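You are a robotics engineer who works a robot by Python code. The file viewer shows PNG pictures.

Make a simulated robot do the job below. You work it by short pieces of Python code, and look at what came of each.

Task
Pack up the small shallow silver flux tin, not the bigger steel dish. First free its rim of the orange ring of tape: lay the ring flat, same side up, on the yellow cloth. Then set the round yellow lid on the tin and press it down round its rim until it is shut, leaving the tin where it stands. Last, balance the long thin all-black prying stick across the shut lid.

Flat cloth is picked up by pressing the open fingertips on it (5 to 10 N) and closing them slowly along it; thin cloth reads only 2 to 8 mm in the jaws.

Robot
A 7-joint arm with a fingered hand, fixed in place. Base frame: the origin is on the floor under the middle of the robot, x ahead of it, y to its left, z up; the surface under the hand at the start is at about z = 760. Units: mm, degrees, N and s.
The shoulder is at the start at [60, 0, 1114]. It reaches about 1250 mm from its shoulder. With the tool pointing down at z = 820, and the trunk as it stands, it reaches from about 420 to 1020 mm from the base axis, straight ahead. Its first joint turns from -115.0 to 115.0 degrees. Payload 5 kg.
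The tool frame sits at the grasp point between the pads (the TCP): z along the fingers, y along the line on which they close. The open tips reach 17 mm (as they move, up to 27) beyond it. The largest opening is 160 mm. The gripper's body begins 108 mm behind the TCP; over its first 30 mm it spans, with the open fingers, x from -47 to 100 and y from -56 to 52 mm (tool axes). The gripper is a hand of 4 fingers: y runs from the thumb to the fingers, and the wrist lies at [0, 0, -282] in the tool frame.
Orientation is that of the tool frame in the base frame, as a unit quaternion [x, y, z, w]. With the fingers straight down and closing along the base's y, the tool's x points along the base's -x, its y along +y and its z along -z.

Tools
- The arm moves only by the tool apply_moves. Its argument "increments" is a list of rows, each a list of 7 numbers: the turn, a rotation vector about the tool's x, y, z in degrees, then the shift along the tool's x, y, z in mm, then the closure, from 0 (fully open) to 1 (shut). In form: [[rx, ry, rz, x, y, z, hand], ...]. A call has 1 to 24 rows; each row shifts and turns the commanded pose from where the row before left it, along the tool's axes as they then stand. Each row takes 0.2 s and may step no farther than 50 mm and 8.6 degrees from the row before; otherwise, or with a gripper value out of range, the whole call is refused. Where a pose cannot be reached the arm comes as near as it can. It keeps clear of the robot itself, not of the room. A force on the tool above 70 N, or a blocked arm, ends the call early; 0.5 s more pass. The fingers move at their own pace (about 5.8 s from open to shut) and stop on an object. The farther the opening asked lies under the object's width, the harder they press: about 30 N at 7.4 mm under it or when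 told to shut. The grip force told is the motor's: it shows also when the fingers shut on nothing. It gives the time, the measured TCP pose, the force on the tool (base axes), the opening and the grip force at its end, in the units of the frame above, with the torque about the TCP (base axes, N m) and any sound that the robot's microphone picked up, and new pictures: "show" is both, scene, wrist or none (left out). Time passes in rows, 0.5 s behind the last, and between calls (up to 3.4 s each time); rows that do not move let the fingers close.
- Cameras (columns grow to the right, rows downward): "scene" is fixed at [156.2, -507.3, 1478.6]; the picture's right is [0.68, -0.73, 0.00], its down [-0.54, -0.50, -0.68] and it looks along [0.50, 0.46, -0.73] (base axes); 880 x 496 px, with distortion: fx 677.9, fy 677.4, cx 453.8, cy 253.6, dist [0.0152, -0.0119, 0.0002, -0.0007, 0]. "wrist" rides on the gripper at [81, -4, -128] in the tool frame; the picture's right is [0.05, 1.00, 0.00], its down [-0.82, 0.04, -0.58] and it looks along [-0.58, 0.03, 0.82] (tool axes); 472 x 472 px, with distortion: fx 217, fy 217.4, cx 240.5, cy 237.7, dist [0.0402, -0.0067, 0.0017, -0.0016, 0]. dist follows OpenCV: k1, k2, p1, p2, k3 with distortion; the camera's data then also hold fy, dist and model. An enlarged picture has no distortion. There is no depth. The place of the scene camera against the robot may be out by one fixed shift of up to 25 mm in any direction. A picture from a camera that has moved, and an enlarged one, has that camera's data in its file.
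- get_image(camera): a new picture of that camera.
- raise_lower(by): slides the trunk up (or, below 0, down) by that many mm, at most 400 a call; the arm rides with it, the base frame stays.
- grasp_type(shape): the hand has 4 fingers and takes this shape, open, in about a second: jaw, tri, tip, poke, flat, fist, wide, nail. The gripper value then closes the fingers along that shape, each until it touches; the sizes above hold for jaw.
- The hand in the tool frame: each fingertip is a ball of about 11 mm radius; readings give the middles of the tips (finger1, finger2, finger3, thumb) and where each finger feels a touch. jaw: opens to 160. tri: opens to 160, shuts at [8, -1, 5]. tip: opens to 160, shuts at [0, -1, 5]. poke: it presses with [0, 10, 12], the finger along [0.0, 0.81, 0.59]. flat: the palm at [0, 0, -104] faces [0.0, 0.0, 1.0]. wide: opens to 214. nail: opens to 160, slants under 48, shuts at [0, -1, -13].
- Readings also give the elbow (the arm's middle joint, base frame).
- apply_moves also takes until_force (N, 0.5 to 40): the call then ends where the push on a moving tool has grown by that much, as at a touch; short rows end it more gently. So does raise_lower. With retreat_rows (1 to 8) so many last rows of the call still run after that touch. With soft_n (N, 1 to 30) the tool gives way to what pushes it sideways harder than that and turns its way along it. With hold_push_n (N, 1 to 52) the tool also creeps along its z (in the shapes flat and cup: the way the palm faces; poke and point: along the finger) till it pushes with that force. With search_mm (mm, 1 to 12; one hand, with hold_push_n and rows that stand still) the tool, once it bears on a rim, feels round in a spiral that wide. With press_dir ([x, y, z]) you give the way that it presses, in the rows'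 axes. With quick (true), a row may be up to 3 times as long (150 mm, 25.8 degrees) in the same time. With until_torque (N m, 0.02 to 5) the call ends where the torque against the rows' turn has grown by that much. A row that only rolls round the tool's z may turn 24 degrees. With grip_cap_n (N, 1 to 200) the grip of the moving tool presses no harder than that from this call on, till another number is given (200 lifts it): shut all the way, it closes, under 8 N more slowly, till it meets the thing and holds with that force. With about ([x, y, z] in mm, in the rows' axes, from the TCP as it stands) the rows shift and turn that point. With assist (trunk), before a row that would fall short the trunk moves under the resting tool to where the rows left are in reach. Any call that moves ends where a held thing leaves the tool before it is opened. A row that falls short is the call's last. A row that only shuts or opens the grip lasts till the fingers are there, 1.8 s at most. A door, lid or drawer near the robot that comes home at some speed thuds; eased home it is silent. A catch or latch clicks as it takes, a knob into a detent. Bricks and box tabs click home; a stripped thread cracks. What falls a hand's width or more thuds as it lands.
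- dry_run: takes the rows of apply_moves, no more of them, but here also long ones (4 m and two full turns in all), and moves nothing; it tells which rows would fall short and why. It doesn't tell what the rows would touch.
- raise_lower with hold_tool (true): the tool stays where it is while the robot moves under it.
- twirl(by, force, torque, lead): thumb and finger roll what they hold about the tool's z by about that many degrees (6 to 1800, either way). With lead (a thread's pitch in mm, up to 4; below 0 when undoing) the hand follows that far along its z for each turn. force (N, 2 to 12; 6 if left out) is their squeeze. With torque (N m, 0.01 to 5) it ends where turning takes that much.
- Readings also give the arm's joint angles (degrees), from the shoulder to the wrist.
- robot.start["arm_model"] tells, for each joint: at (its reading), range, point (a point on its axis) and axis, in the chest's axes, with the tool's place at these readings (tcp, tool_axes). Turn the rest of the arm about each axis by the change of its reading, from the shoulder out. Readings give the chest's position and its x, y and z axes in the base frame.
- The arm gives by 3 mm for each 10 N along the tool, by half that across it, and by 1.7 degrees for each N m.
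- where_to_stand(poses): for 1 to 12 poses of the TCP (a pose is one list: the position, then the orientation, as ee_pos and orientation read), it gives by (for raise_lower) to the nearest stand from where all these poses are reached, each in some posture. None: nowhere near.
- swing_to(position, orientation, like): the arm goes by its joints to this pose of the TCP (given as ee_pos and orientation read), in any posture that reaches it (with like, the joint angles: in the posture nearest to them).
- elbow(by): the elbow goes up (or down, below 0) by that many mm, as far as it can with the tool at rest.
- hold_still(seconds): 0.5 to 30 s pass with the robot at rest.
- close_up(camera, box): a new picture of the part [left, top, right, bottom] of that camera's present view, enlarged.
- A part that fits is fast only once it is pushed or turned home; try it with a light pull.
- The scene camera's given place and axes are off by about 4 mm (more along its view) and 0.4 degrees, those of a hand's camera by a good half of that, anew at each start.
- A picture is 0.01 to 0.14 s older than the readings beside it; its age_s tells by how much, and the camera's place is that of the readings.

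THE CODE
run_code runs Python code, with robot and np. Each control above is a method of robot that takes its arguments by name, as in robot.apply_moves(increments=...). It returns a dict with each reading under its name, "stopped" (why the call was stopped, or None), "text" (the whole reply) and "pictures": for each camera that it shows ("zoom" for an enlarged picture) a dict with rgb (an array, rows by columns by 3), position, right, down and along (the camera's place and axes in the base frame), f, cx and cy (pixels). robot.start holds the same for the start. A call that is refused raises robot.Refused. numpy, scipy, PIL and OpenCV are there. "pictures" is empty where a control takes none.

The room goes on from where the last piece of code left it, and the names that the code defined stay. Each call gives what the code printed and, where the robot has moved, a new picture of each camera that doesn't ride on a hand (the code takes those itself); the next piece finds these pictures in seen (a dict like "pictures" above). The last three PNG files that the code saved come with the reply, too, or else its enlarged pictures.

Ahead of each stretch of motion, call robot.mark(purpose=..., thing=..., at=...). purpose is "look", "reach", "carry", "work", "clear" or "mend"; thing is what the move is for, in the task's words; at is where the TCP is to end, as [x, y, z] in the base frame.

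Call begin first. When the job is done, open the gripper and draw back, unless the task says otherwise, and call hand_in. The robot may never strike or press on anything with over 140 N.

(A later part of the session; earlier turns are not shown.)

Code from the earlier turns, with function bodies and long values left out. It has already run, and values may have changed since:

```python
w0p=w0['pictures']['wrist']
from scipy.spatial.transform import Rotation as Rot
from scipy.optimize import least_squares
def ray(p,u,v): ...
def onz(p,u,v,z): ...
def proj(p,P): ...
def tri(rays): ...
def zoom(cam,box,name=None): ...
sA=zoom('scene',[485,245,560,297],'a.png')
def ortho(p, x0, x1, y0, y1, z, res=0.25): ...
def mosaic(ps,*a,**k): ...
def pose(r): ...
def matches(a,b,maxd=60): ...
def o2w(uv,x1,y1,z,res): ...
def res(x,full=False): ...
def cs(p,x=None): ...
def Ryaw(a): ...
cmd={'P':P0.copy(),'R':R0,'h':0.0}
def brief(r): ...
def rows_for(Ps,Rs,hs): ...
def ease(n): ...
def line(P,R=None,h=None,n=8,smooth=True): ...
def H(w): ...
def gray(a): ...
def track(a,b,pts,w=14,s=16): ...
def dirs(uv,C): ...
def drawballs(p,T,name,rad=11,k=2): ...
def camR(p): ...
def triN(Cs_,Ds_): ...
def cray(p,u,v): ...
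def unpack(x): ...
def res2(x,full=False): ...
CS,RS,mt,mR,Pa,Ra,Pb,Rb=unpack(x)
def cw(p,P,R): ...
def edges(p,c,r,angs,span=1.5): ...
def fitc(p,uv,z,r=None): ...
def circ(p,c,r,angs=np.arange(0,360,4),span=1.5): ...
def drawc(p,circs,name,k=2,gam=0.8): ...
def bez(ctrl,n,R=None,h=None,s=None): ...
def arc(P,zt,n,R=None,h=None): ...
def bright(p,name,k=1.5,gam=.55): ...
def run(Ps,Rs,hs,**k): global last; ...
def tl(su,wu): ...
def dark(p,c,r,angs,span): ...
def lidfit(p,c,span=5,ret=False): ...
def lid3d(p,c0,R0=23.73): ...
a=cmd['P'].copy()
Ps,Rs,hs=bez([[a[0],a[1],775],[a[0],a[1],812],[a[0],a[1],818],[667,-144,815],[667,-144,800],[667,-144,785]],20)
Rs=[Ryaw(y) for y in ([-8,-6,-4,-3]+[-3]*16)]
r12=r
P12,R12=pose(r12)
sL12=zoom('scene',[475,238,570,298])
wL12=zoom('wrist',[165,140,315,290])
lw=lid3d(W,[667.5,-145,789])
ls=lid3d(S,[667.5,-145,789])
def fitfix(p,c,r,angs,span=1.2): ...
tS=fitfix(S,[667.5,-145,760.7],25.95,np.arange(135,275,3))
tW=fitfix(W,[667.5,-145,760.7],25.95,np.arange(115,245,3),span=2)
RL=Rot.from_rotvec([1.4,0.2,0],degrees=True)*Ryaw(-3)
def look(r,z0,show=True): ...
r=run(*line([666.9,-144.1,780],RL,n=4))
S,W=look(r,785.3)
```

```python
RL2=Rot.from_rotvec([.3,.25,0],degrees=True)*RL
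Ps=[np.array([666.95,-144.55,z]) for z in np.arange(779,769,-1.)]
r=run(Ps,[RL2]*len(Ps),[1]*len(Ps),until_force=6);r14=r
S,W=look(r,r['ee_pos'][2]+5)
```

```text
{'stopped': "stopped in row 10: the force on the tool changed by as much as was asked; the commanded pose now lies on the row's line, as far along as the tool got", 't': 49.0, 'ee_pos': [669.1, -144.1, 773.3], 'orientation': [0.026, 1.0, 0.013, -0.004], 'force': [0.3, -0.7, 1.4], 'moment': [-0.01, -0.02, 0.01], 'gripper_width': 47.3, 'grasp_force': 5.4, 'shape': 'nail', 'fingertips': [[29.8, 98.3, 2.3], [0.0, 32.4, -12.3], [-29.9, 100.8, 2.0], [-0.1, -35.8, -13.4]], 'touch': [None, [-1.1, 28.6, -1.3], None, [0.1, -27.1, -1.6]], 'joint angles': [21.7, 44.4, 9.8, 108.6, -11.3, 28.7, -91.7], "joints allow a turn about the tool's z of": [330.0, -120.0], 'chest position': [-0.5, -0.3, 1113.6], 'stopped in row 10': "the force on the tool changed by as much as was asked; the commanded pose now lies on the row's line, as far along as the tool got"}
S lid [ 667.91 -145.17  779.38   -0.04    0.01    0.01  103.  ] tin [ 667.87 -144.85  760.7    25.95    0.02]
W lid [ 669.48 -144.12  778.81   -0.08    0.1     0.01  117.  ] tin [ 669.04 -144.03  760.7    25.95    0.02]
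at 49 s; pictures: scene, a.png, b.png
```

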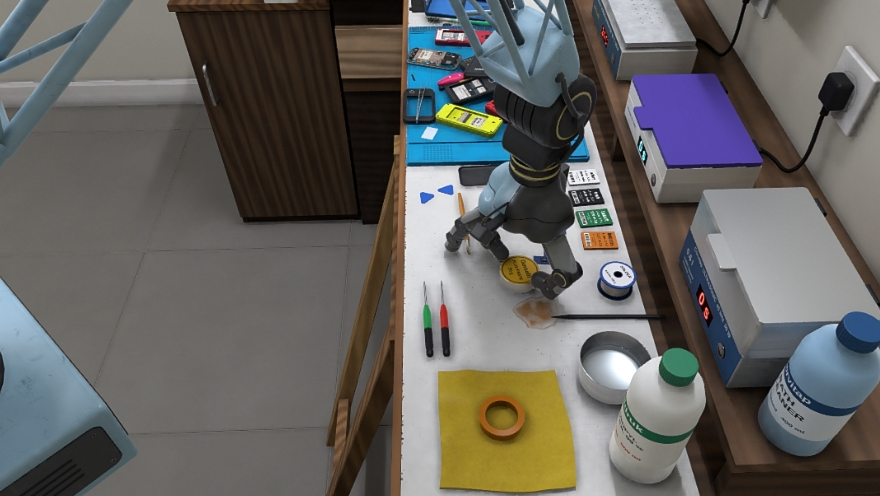

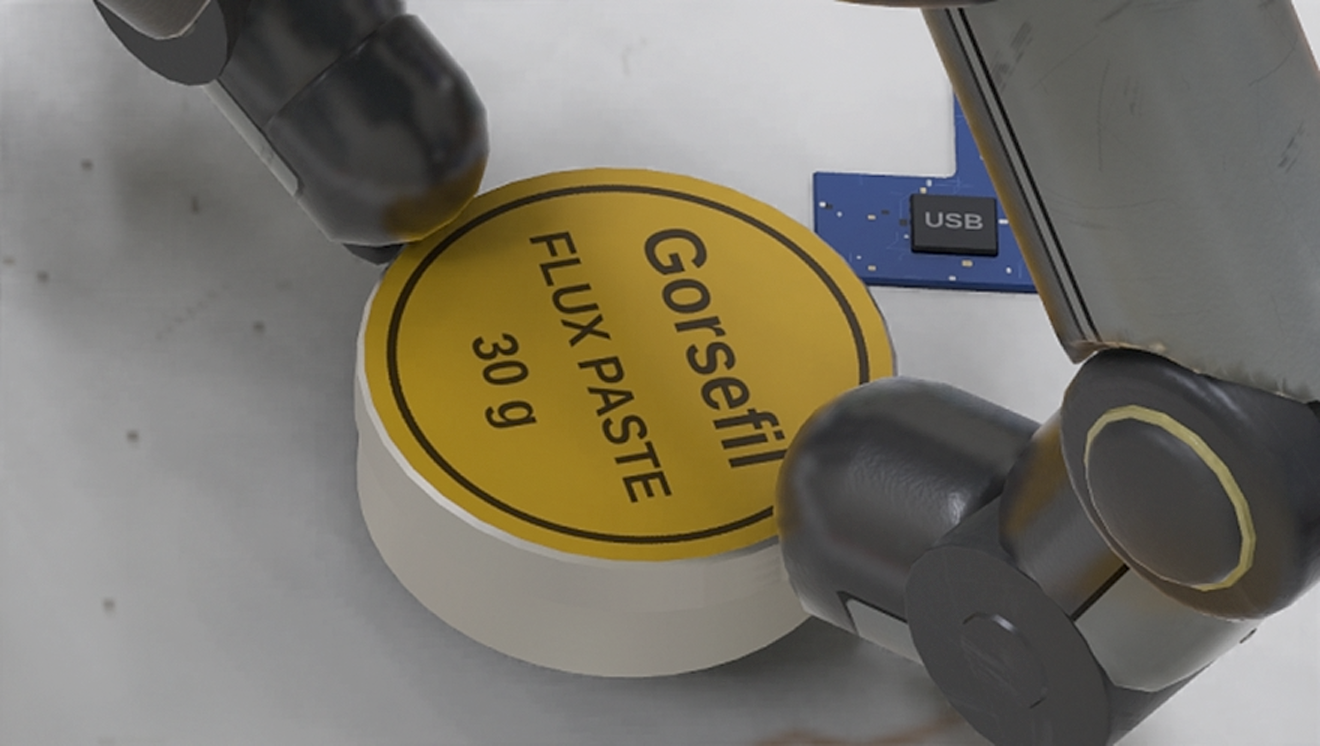

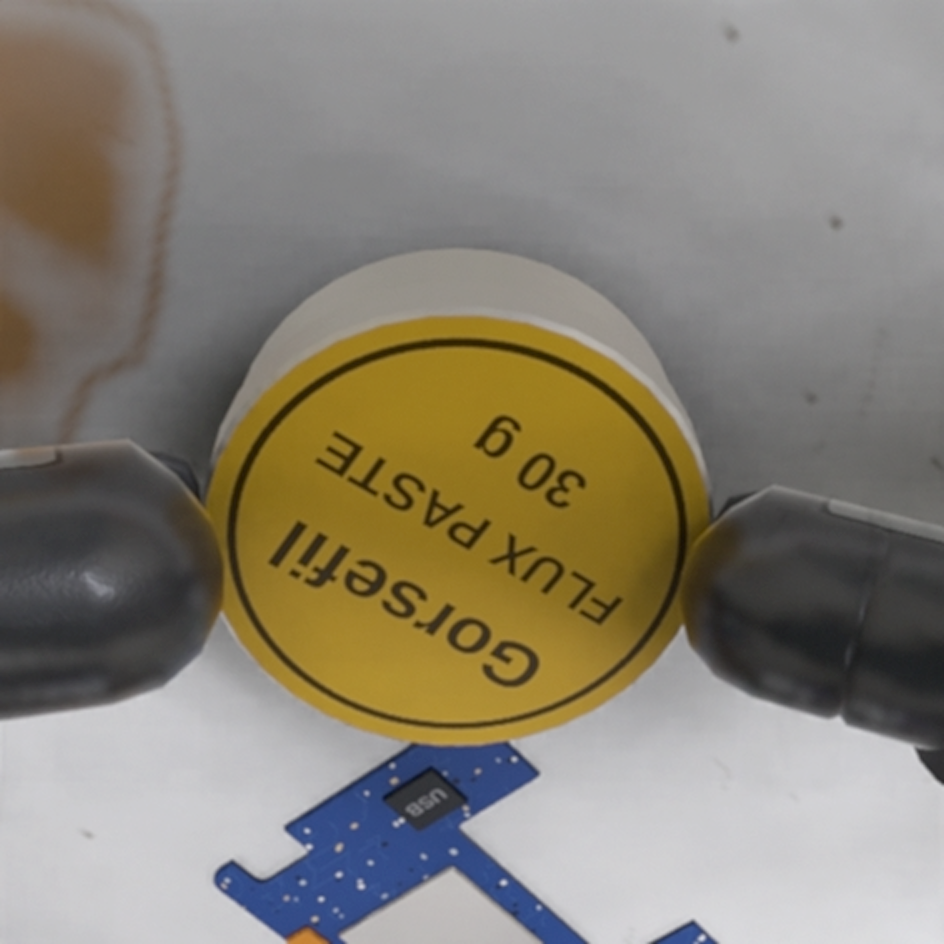

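```python
robot.mark(purpose='work',thing='round yellow lid',at=[667.5,-145,775])
RP=Rot.from_rotvec([.7,0,0],degrees=True)*Ryaw(-3)
z=cmd['P'][2]
Ps=[np.array([666.95,-144.55,a]) for a in (z+.3,z+1.5,z+5,783,786,786,785,784)]
r=run(Ps,[RL2]*3+[RP]*5,[H(55)]*4+[H(38)]*4);r15=r
S,W=look(r,779.4)
```

```text
{'stopped': None, 't': 51.9, 'ee_pos': [667.3, -144.6, 785.5], 'orientation': [0.025, 1.0, 0.006, -0.002], 'force': [-0.6, 0.3, 0.8], 'moment': [0.02, -0.01, 0.06], 'gripper_width': 38.9, 'grasp_force': 0.1, 'shape': 'nail', 'fingertips': [[29.7, 124.2, -14.9], [0.3, 29.6, -10.7], [-29.7, 125.1, -14.7], [0.4, -32.1, -12.6]], 'joint angles': [20.9, 43.1, 9.2, 109.0, -11.7, 29.2, -90.9], "joints allow a turn about the tool's z of": [330.0, -120.0], 'chest position': [-0.5, -0.3, 1113.7]}
S lid [ 667.75 -144.63  779.35   -0.14    0.01    0.01   95.  ] tin [ 667.85 -144.84  760.7    25.95    0.03]
W lid [ 667.6  -144.12  779.6    -0.11    0.03    0.01  116.  ] tin [ 667.63 -144.49  760.7    25.95    0.04]
at 52 s; pictures: scene, a.png, b.png
```

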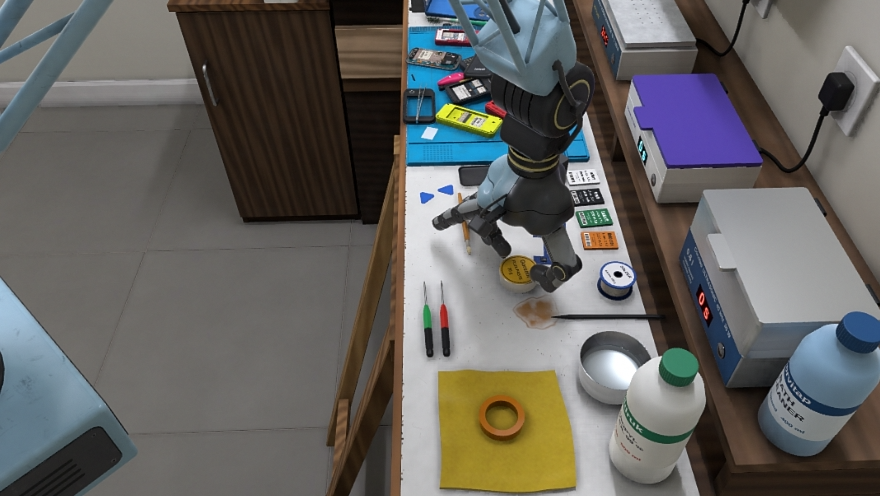

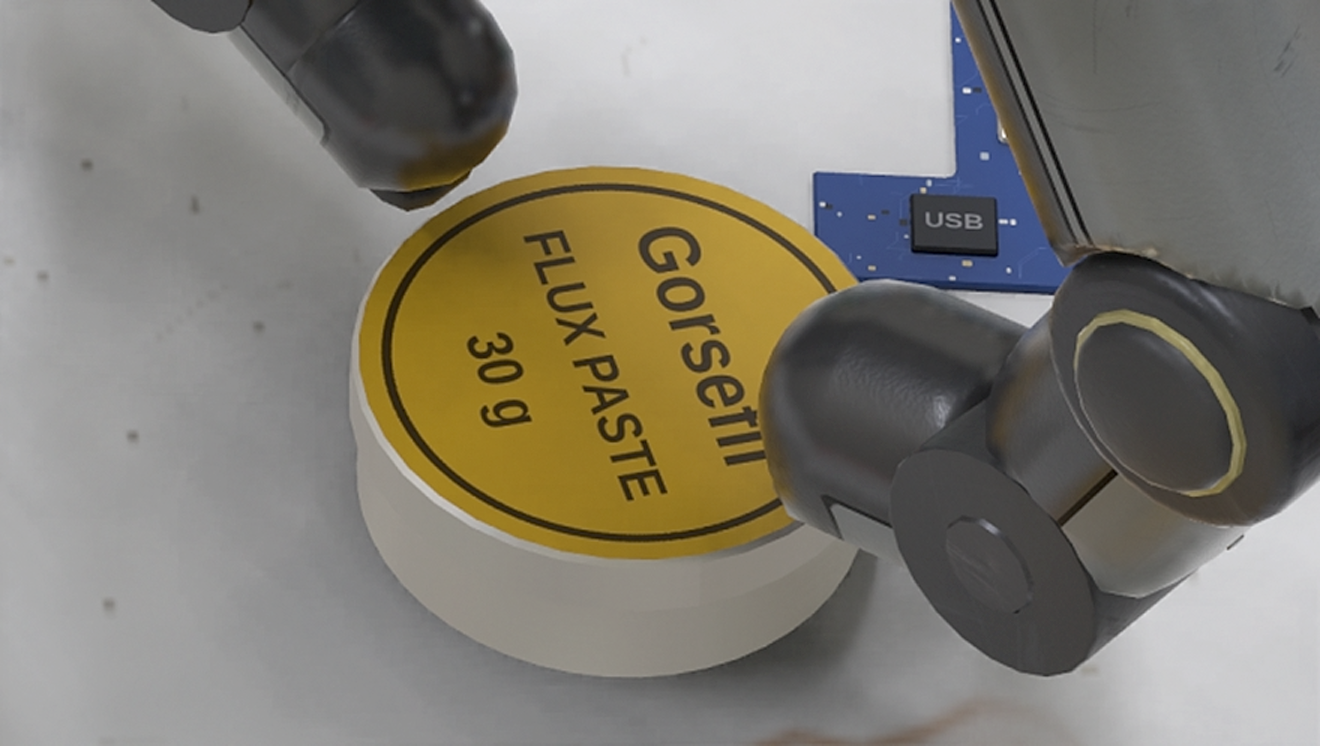

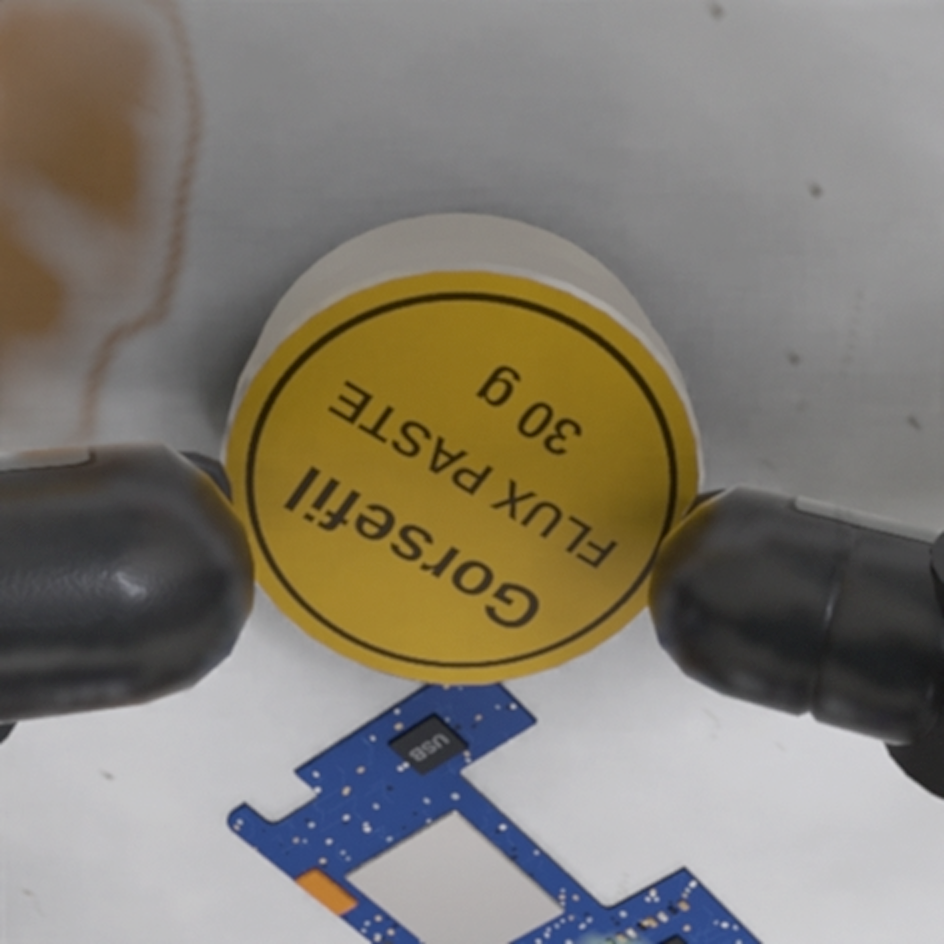

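```python
Ps=[np.array([667.1,-144.55,a]) for a in [783.5,782.5]+list(np.arange(780.5,760,-1.5))]
r=run(Ps,[RP]*len(Ps),[H(33)]*len(Ps),until_force=25,grip_cap_n=200);r16=r
S,W=look(r,779)
```

```text
{'stopped': "stopped in row 16: the force on the tool changed by as much as was asked; the commanded pose now lies on the row's line, as far along as the tool got", 't': 55.9, 'ee_pos': [668.2, -144.3, 773.6], 'orientation': [0.025, 1.0, 0.005, -0.002], 'force': [0.1, -1.0, 0.3], 'moment': [0.0, 0.01, 0.03], 'gripper_width': 28.1, 'grasp_force': 8.5, 'shape': 'nail', 'fingertips': [[30.3, 118.0, -9.6], [0.4, 19.4, -13.6], [-30.1, 117.7, -8.3], [0.0, -25.3, -15.7]], 'touch': [None, None, None, [-2.2, -20.6, -3.8]], 'joint angles': [20.7, 44.1, 9.0, 108.9, -12.2, 28.0, -90.5], "joints allow a turn about the tool's z of": [330.0, -120.0], 'chest position': [-0.3, -0.4, 1113.4], 'heard': 'snap', 'stopped in row 16': "the force on the tool changed by as much as was asked; the commanded pose now lies on the row's line, as far along as the tool got"}
S lid [ 668.74 -140.59  777.9    -0.1    -0.03    0.01   73.  ] tin [ 668.58 -143.87  760.7    25.95    0.19]
W lid [ 669.01 -139.29  778.14   -0.07    0.19    0.01   74.  ] tin [ 667.23 -145.33  760.7    25.95    0.17]
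at 56 s; pictures: scene, a.png, b.png
```

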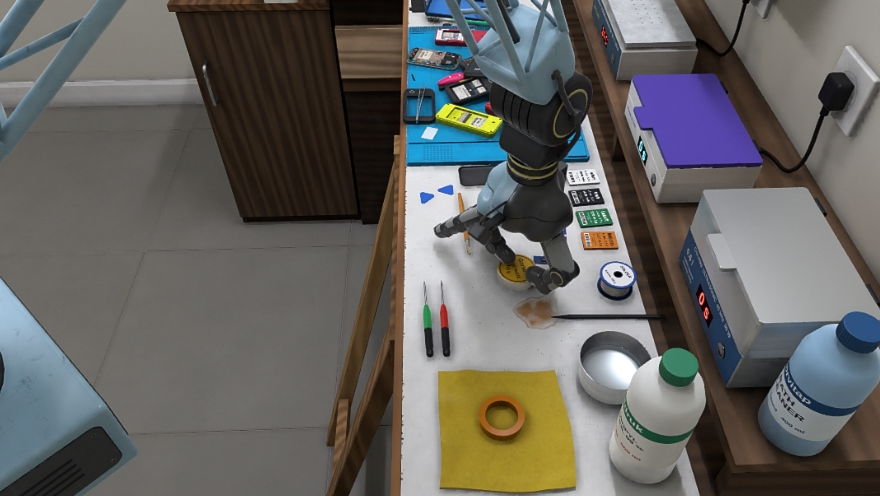

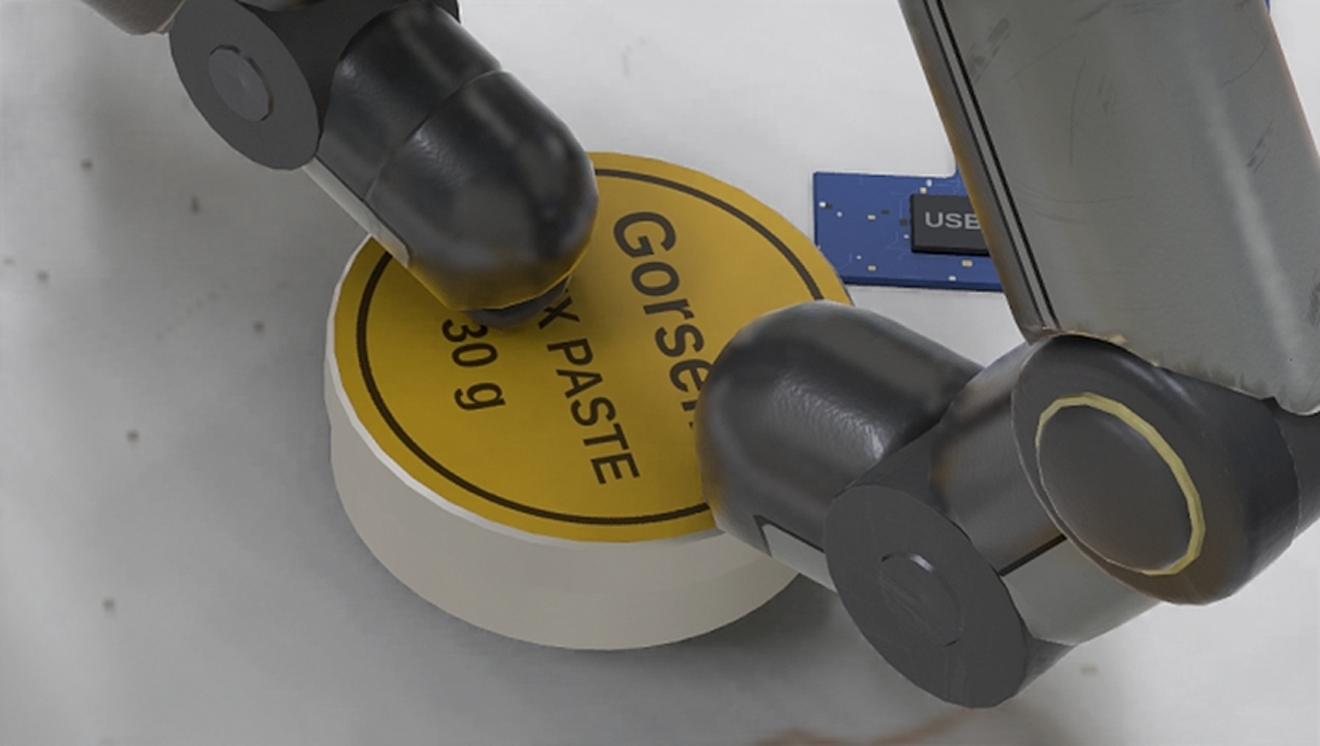

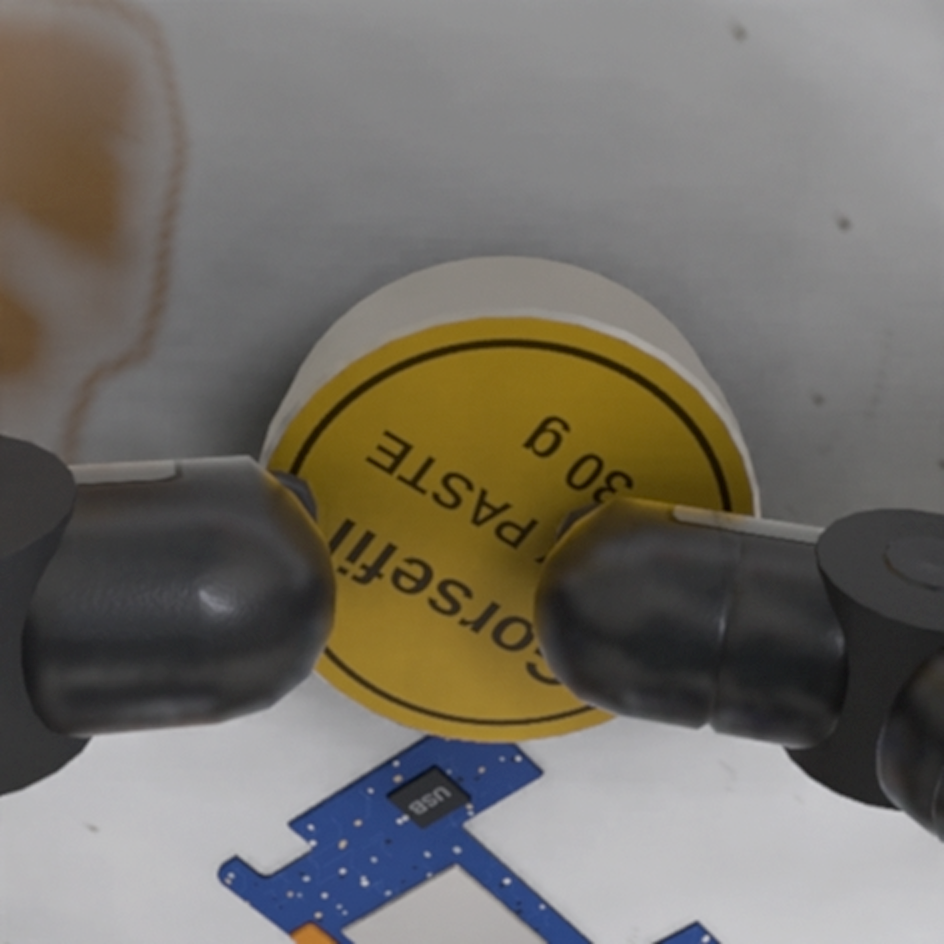

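```python
LC=np.array([668.7,-140.6,777.9])
def look(r,c,show=True):
    P,R=pose(r)
    s=zoom('scene',[478,241,562,298]);w=zoom('wrist',[150,130,330,310])
    W=cw(w,P,R);S=cs(s)
    if show: bright(s,'a.png',gam=.8);bright(w,'b.png',2,gam=.8)
    for nm,p in(('S',S),('W',W)):
        try: print(nm,'lid',lid3d(p,c))
        except Exception as e: print(nm,e)
    return S,W
def press(ang,F=20,n=7):
    q=LC[:2]+18.5*np.array([np.cos(np.radians(ang)),np.sin(np.radians(ang))])+[-.6,0]
    robot.mark(purpose='work',thing='round yellow lid',at=[float(q[0]),float(q[1]),774])
    run(*arc([*q,781],788,n,h=H(2)))
    Ps=[np.array([*q,a]) for a in np.arange(779,759,-2.)]
    return run(Ps,[RP]*len(Ps),[H(2)]*len(Ps),until_force=F)
r17=press(155)
S,W=look(r17,LC)
```

```text
{'stopped': None, 't': 58.2, 'ee_pos': [651.9, -132.3, 779.6], 'orientation': [0.025, 1.0, 0.005, -0.002], 'force': [-0.7, 0.1, 1.1], 'moment': [-0.01, 0.01, 0.0], 'gripper_width': 0.0, 'grasp_force': 3.2, 'shape': 'nail', 'fingertips': [[30.4, 122.0, -13.2], [0.6, 7.6, -11.1], [-30.4, 124.2, -14.8], [0.0, -12.2, -12.8]], 'joint angles': [20.2, 42.4, 9.0, 111.8, -12.2, 26.9, -89.6], "joints allow a turn about the tool's z of": [330.0, -130.0], 'chest position': [-0.6, -0.3, 1113.7]}
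{'stopped': "stopped in row 9: the force on the tool changed by as much as was asked; the commanded pose now lies on the row's line, as far along as the tool got", 't': 60.5, 'ee_pos': [652.7, -133.3, 775.0], 'orientation': [0.027, 1.0, 0.012, 0.004], 'force': [0.5, 0.5, 4.4], 'moment': [0.31, -0.12, -0.06], 'gripper_width': 0.0, 'grasp_force': 30.3, 'shape': 'nail', 'fingertips': [[29.7, 94.9, 3.8], [-0.4, 5.2, -12.1], [-30.7, 101.2, 1.3], [0.0, -11.0, -15.0]], 'touch': [None, None, [-28.1, 103.9, 9.6], None], 'joint angles': [21.3, 43.0, 9.9, 111.8, -11.9, 26.0, -90.3], "joints allow a turn about the tool's z of": [330.0, -130.0], 'chest position': [-0.5, -0.3, 1113.5], 'stopped in row 9': "the force on the tool changed by as much as was asked; the commanded pose now lies on the row's line, as far along as the tool got"}
S lid [ 144.41 -512.52 1453.69   49.04   57.4     0.     24.  ]
W lid [ 670.22 -139.49  777.42   -0.4     1.      0.01   43.  ]
at 61 s; pictures: scene, a.png, b.png
```

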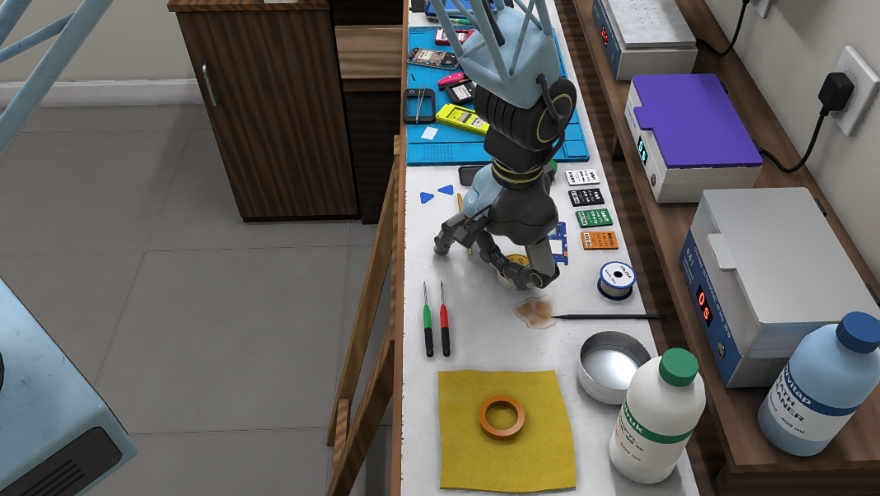

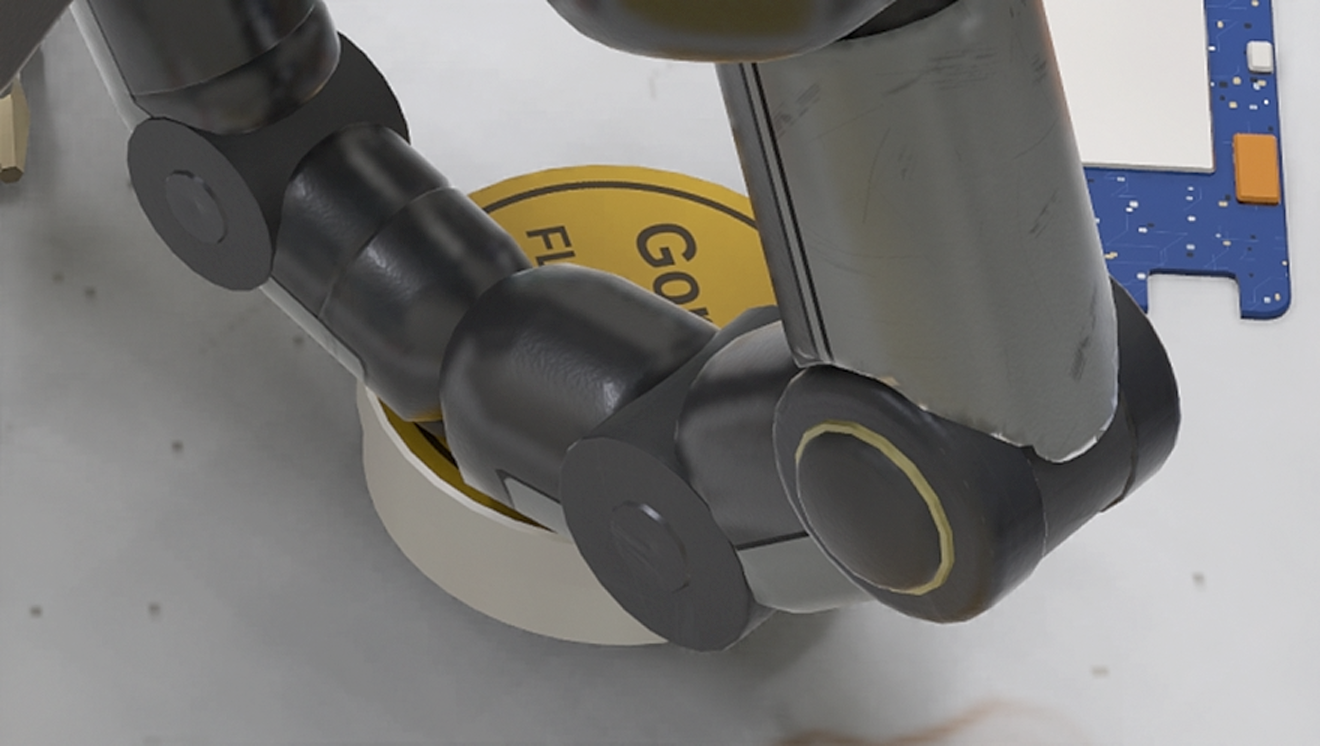

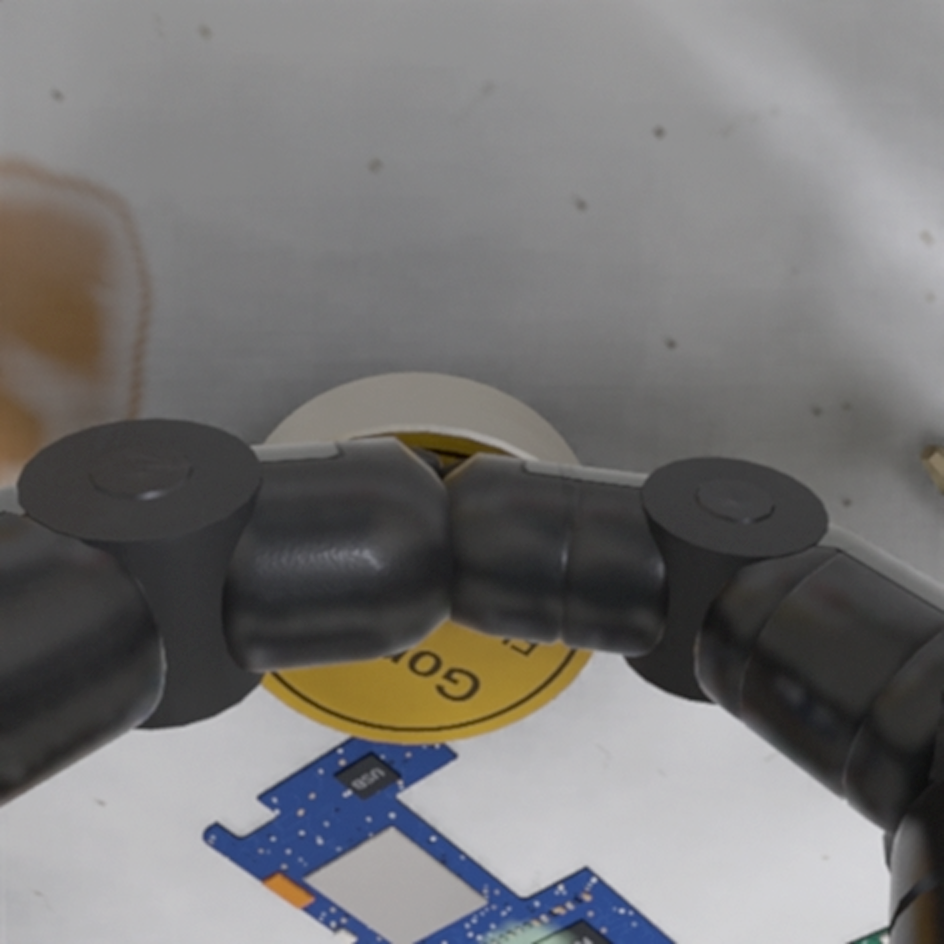

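```python
RP2=Rot.from_rotvec([6,0,0],degrees=True)*Ryaw(-3)
q=LC[:2]+18.5*np.array([np.cos(np.radians(28)),np.sin(np.radians(28))])+[-.6,.8]
robot.mark(purpose='work',thing='round yellow lid',at=[float(q[0]),float(q[1]),774])
run(*arc([*q,782],797,8,R=RP2,h=H(7)))
Ps=[np.array([*q,a]) for a in np.arange(780,758,-2.)]
r18=run(Ps,[RP2]*len(Ps),[H(7)]*len(Ps),until_force=20)
S,W=look(r18,LC)
```

```text
{'stopped': None, 't': 62.6, 'ee_pos': [686.2, -131.3, 780.9], 'orientation': [0.026, 0.998, 0.051, -0.002], 'force': [0.3, -0.7, 0.1], 'moment': [0.02, 0.0, 0.01], 'gripper_width': 8.3, 'grasp_force': 0.1, 'shape': 'nail', 'fingertips': [[30.1, 124.1, -13.6], [0.0, 14.4, -11.7], [-30.4, 125.1, -15.2], [-0.5, -16.7, -14.0]], 'joint angles': [25.7, 45.5, 14.7, 106.0, -9.2, 31.3, -94.2], "joints allow a turn about the tool's z of": [320.0, -120.0], 'chest position': [-0.6, -0.4, 1113.7]}
{'stopped': "stopped in row 10: the force on the tool changed by as much as was asked; the commanded pose now lies on the row's line, as far along as the tool got", 't': 65.0, 'ee_pos': [688.2, -133.3, 774.0], 'orientation': [0.027, 0.999, 0.047, 0.002], 'force': [0.5, -2.3, 8.4], 'moment': [-0.05, 0.0, -0.01], 'gripper_width': 5.4, 'grasp_force': 4.1, 'shape': 'nail', 'fingertips': [[30.9, 105.8, -1.3], [-0.7, 10.0, -13.7], [-29.5, 107.4, -0.9], [0.3, -12.7, -17.7]], 'touch': [None, None, None, [-0.1, -14.6, -4.7]], 'joint angles': [25.1, 46.1, 14.1, 105.8, -9.7, 30.4, -93.5], "joints allow a turn about the tool's z of": [330.0, -120.0], 'chest position': [-0.7, -0.4, 1113.6], 'stopped in row 10': "the force on the tool changed by as much as was asked; the commanded pose now lies on the row's line, as far along as the tool got"}
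S lid [ 671.24 -137.86  777.68   -0.1     0.22    0.01   73.  ]
W lid [ 672.   -138.25  778.28    0.04    0.29    0.01   72.  ]
at 65 s; pictures: scene, a.png, b.png
```

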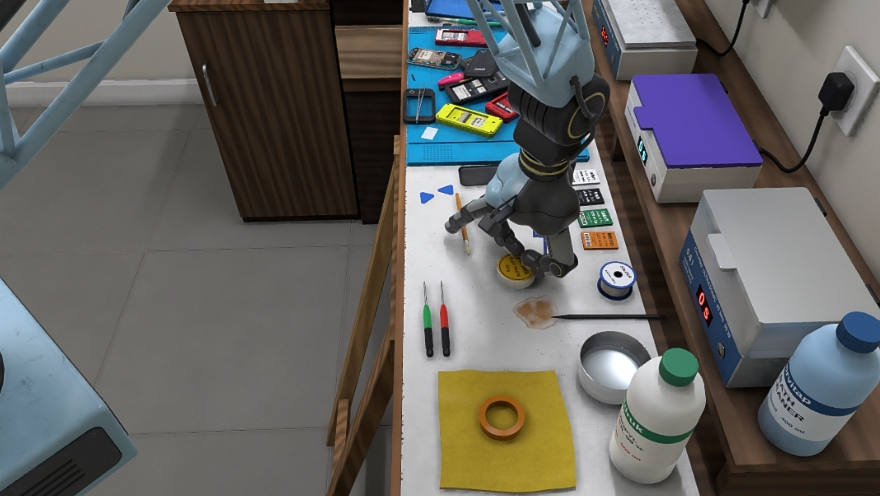

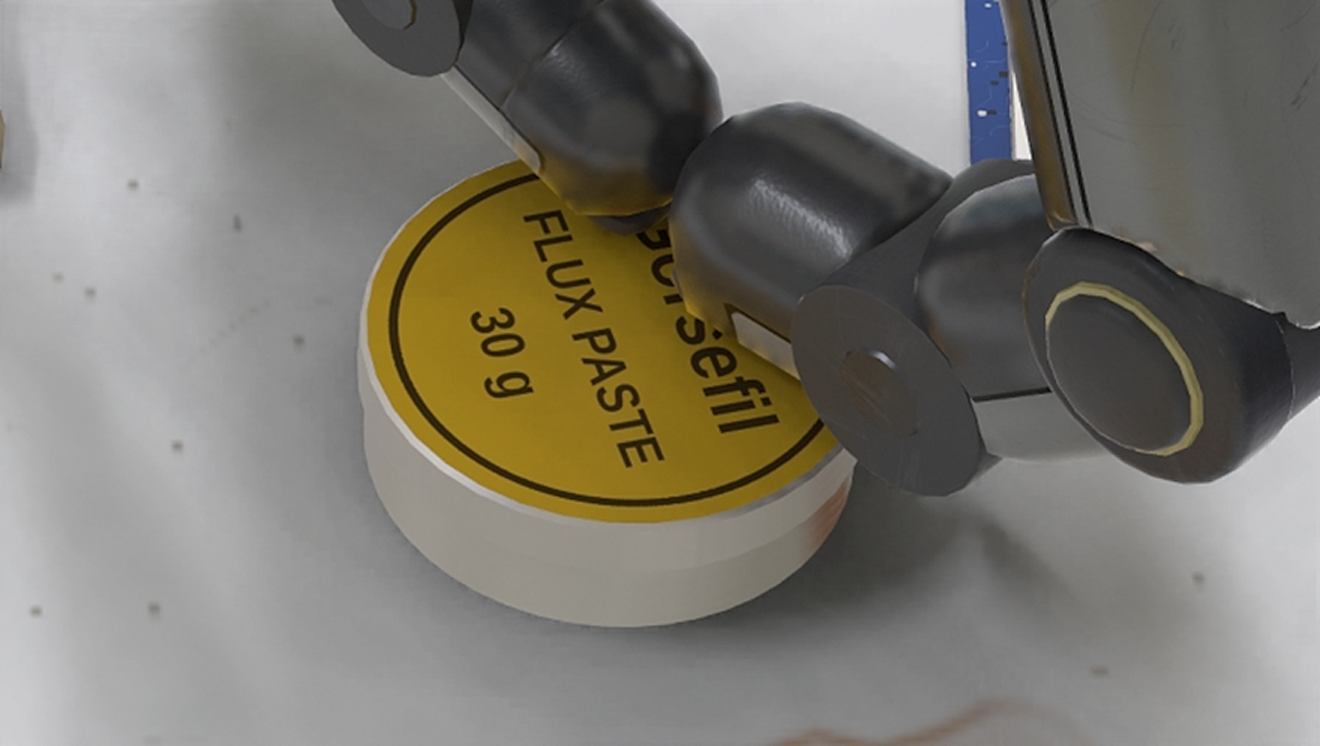

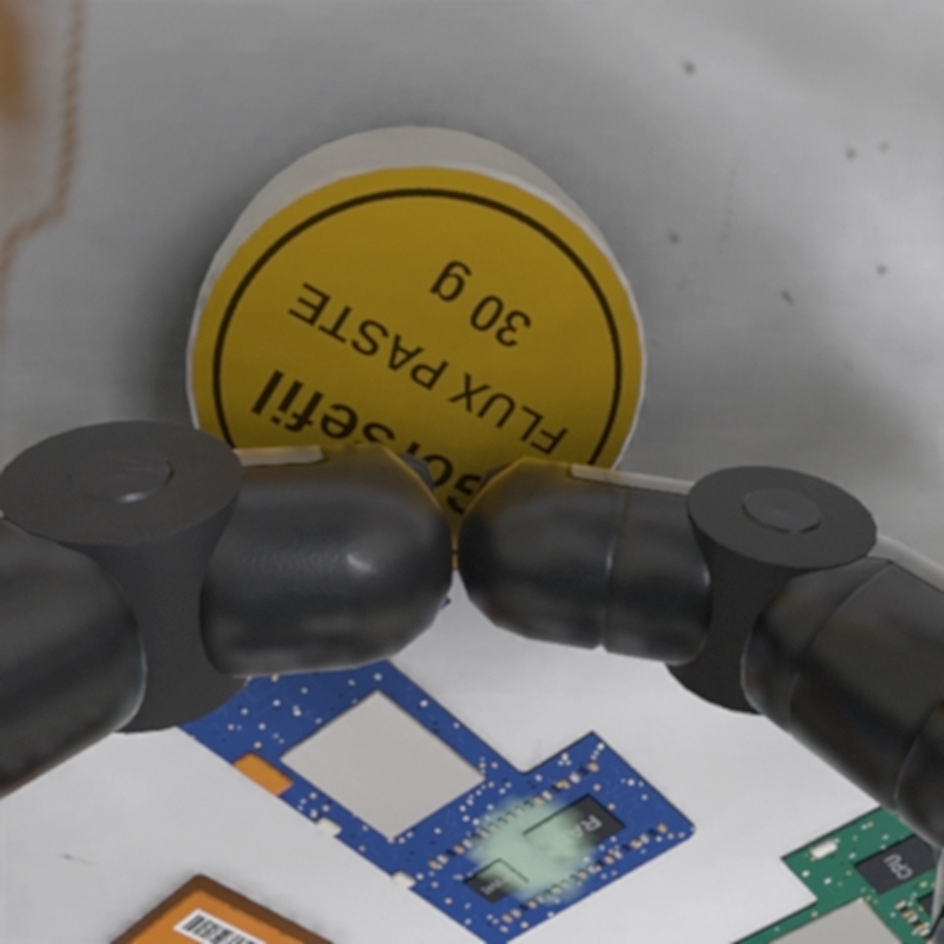

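```python
P18,R18=pose(r18)
s18=zoom('scene',[435,170,625,290]);bright(s18,'a.png',gam=.6)
w18=zoom('wrist',[0,100,472,400]);bright(w18,'b.png',2,gam=.6)
sB=zoom('scene',[560,150,880,400],'c.png')
```

```text
at 65 s; pictures: a.png, b.png, c.png
```

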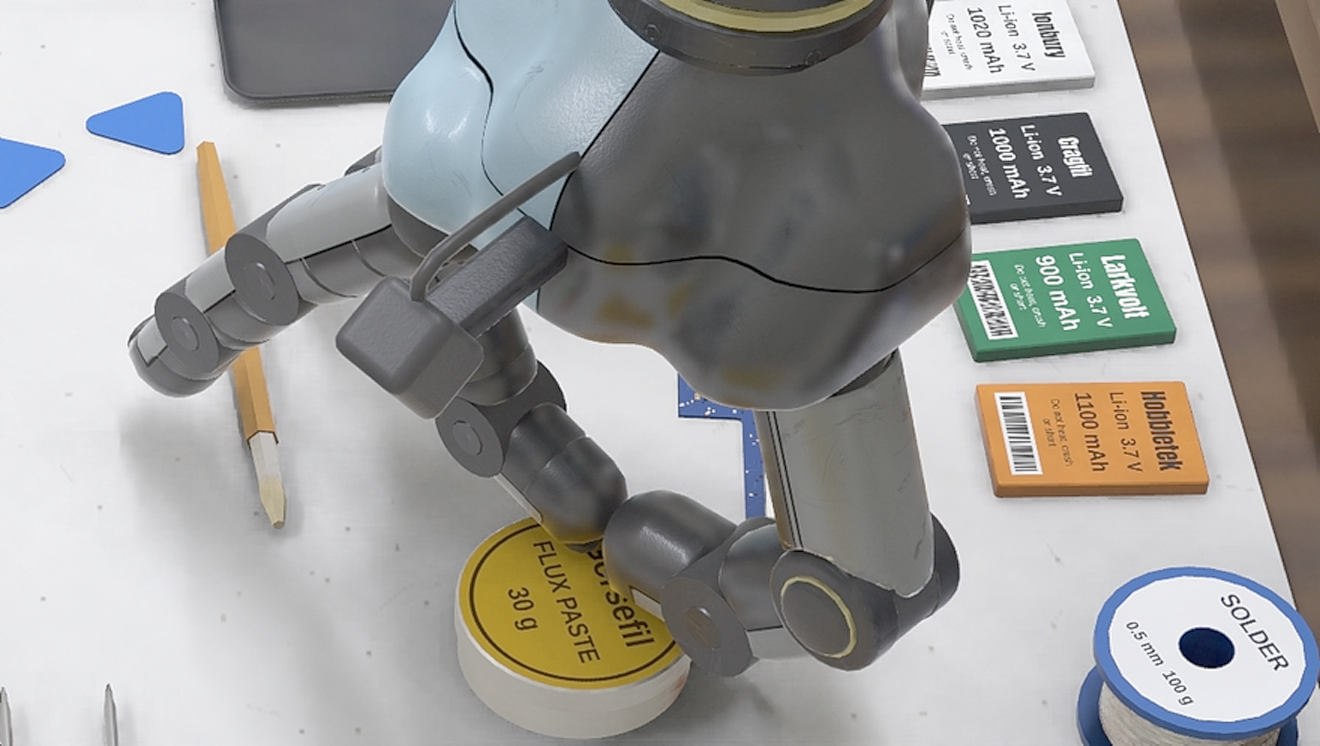

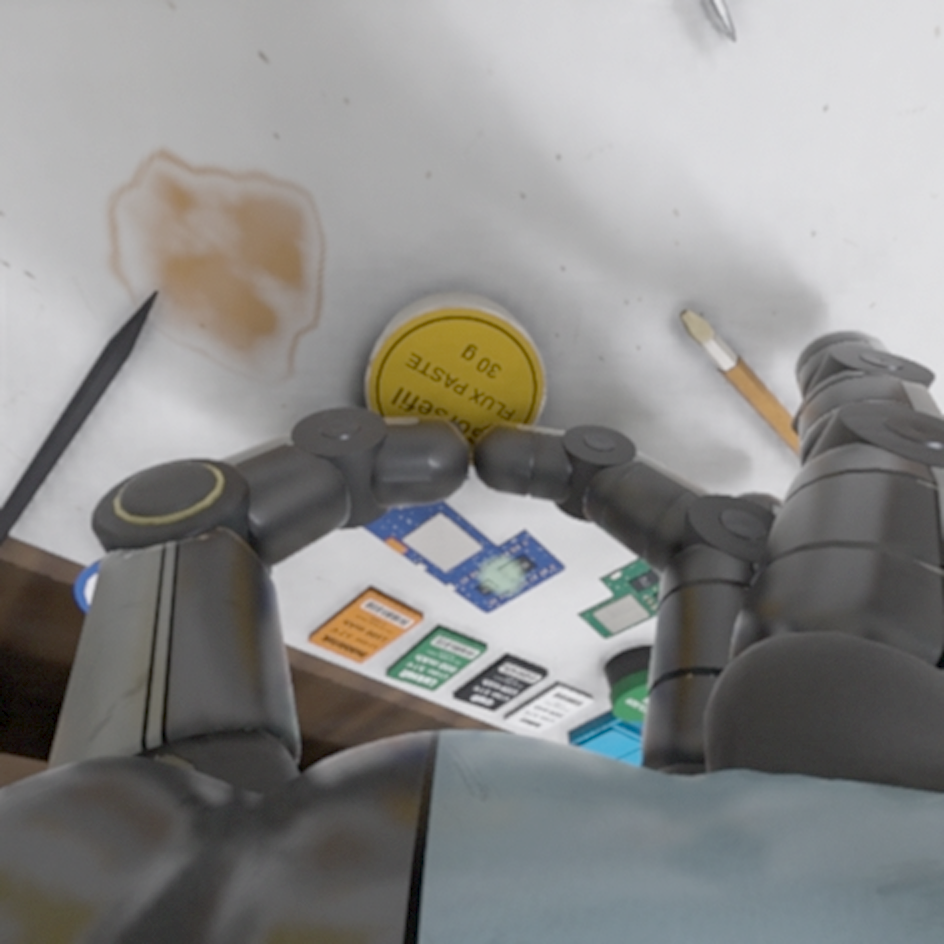

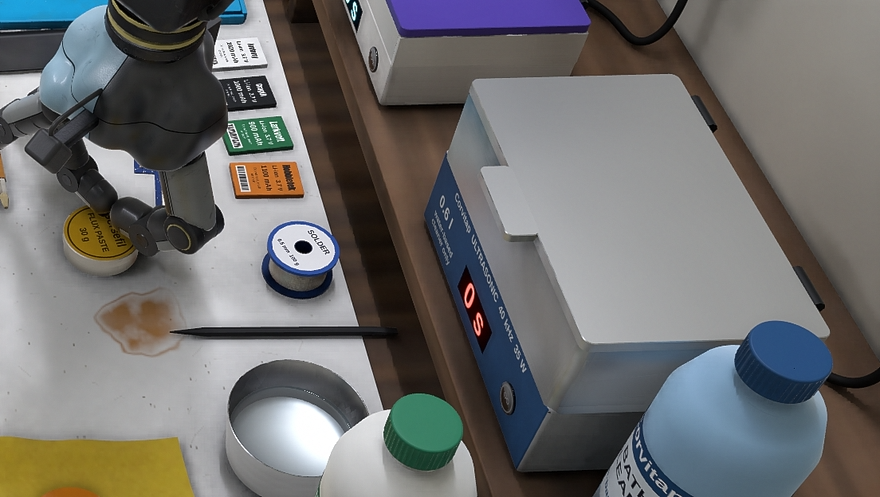

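```python
W=cw(w18,P18,R18);S=cs(s18)
def tl(su,wu): 
    X,e=tri([ray(S,su[0]/1.5,su[1]/1.5),ray(W,wu[0]/2,wu[1]/2)]);return R18.inv().apply(X-P18),round(e[0],2)
print('thumb dip',tl((703,628),(340,432)));print('thumb pip',tl((815,617),(168,490)));print('f2 dip',tl((467,436),(600,441)))
print('f1 dip',tl((182,333),(882,362)),'f1 pip',tl((256,282),(915,432)))
o_,d_=ray(W,738/2,520/2);o_=R18.inv().apply(o_-P18);d_=R18.inv().apply(d_);print('f2 pip',o_+d_*(11.5-o_[0])/d_[0])
A=np.array([642.5,-219.6]);B=np.array([745.2,-329.4]);u=(B-A)/np.linalg.norm(B-A);nn=np.array([-u[1],u[0]])
st=lambda X:np.array([(X[:2]-A)@u,(X[:2]-A)@nn,X[2]-760.5])
X=tri([ray(cs(sB),424,217),ray(cw(w0p,Pa,Ra),234/2,380/2)]);print('cleaner corner',X,st(X[0]))
X2=tri([ray(cs(sB),382,104),ray(cw(w0p,Pa,Ra),357/2,470/2)]);print('purple corner',X2,st(X2[0]))
zs=X[0][2]
print('shelf edge',st(onz(cs(sB),415,330,zs)),st(onz(cs(sB),340,100,zs)),st(onz(cw(w0p,Pa,Ra),0,135/2,zs)))
wSh=zoom('wrist',[0,230,200,400]);bright(wSh,'a.png',2,gam=.6)
```

```text
thumb dip (array([ 13.36, -36.21, -22.54]), np.float64(1.08))
thumb pip (array([ 17.08, -62.87, -55.  ]), np.float64(0.6))
f2 dip (array([ 11.44,  36.14, -19.18]), np.float64(0.2))
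f1 dip (array([ 40.69,  98.07, -23.06]), np.float64(0.56)) f1 pip (array([ 41.6 ,  76.98, -58.64]), np.float64(0.86))
f2 pip [ 11.5   60.87 -50.96]
cleaner corner (array([ 771.71, -313.49,  842.86]), [np.float64(1.1767991103135662), np.float64(1.1767991103137116)]) [156.84  30.22  82.36]
purple corner (array([ 841.96, -238.98,  844.9 ]), [np.float64(0.07119769212263818), np.float64(0.07119769212255436)]) [150.41 132.43  84.4 ]
shelf edge [129.25 -60.64  82.36] [123.37 138.9   82.36] [ 130.14 -113.09   82.36]
at 65 s; pictures: a.png
```

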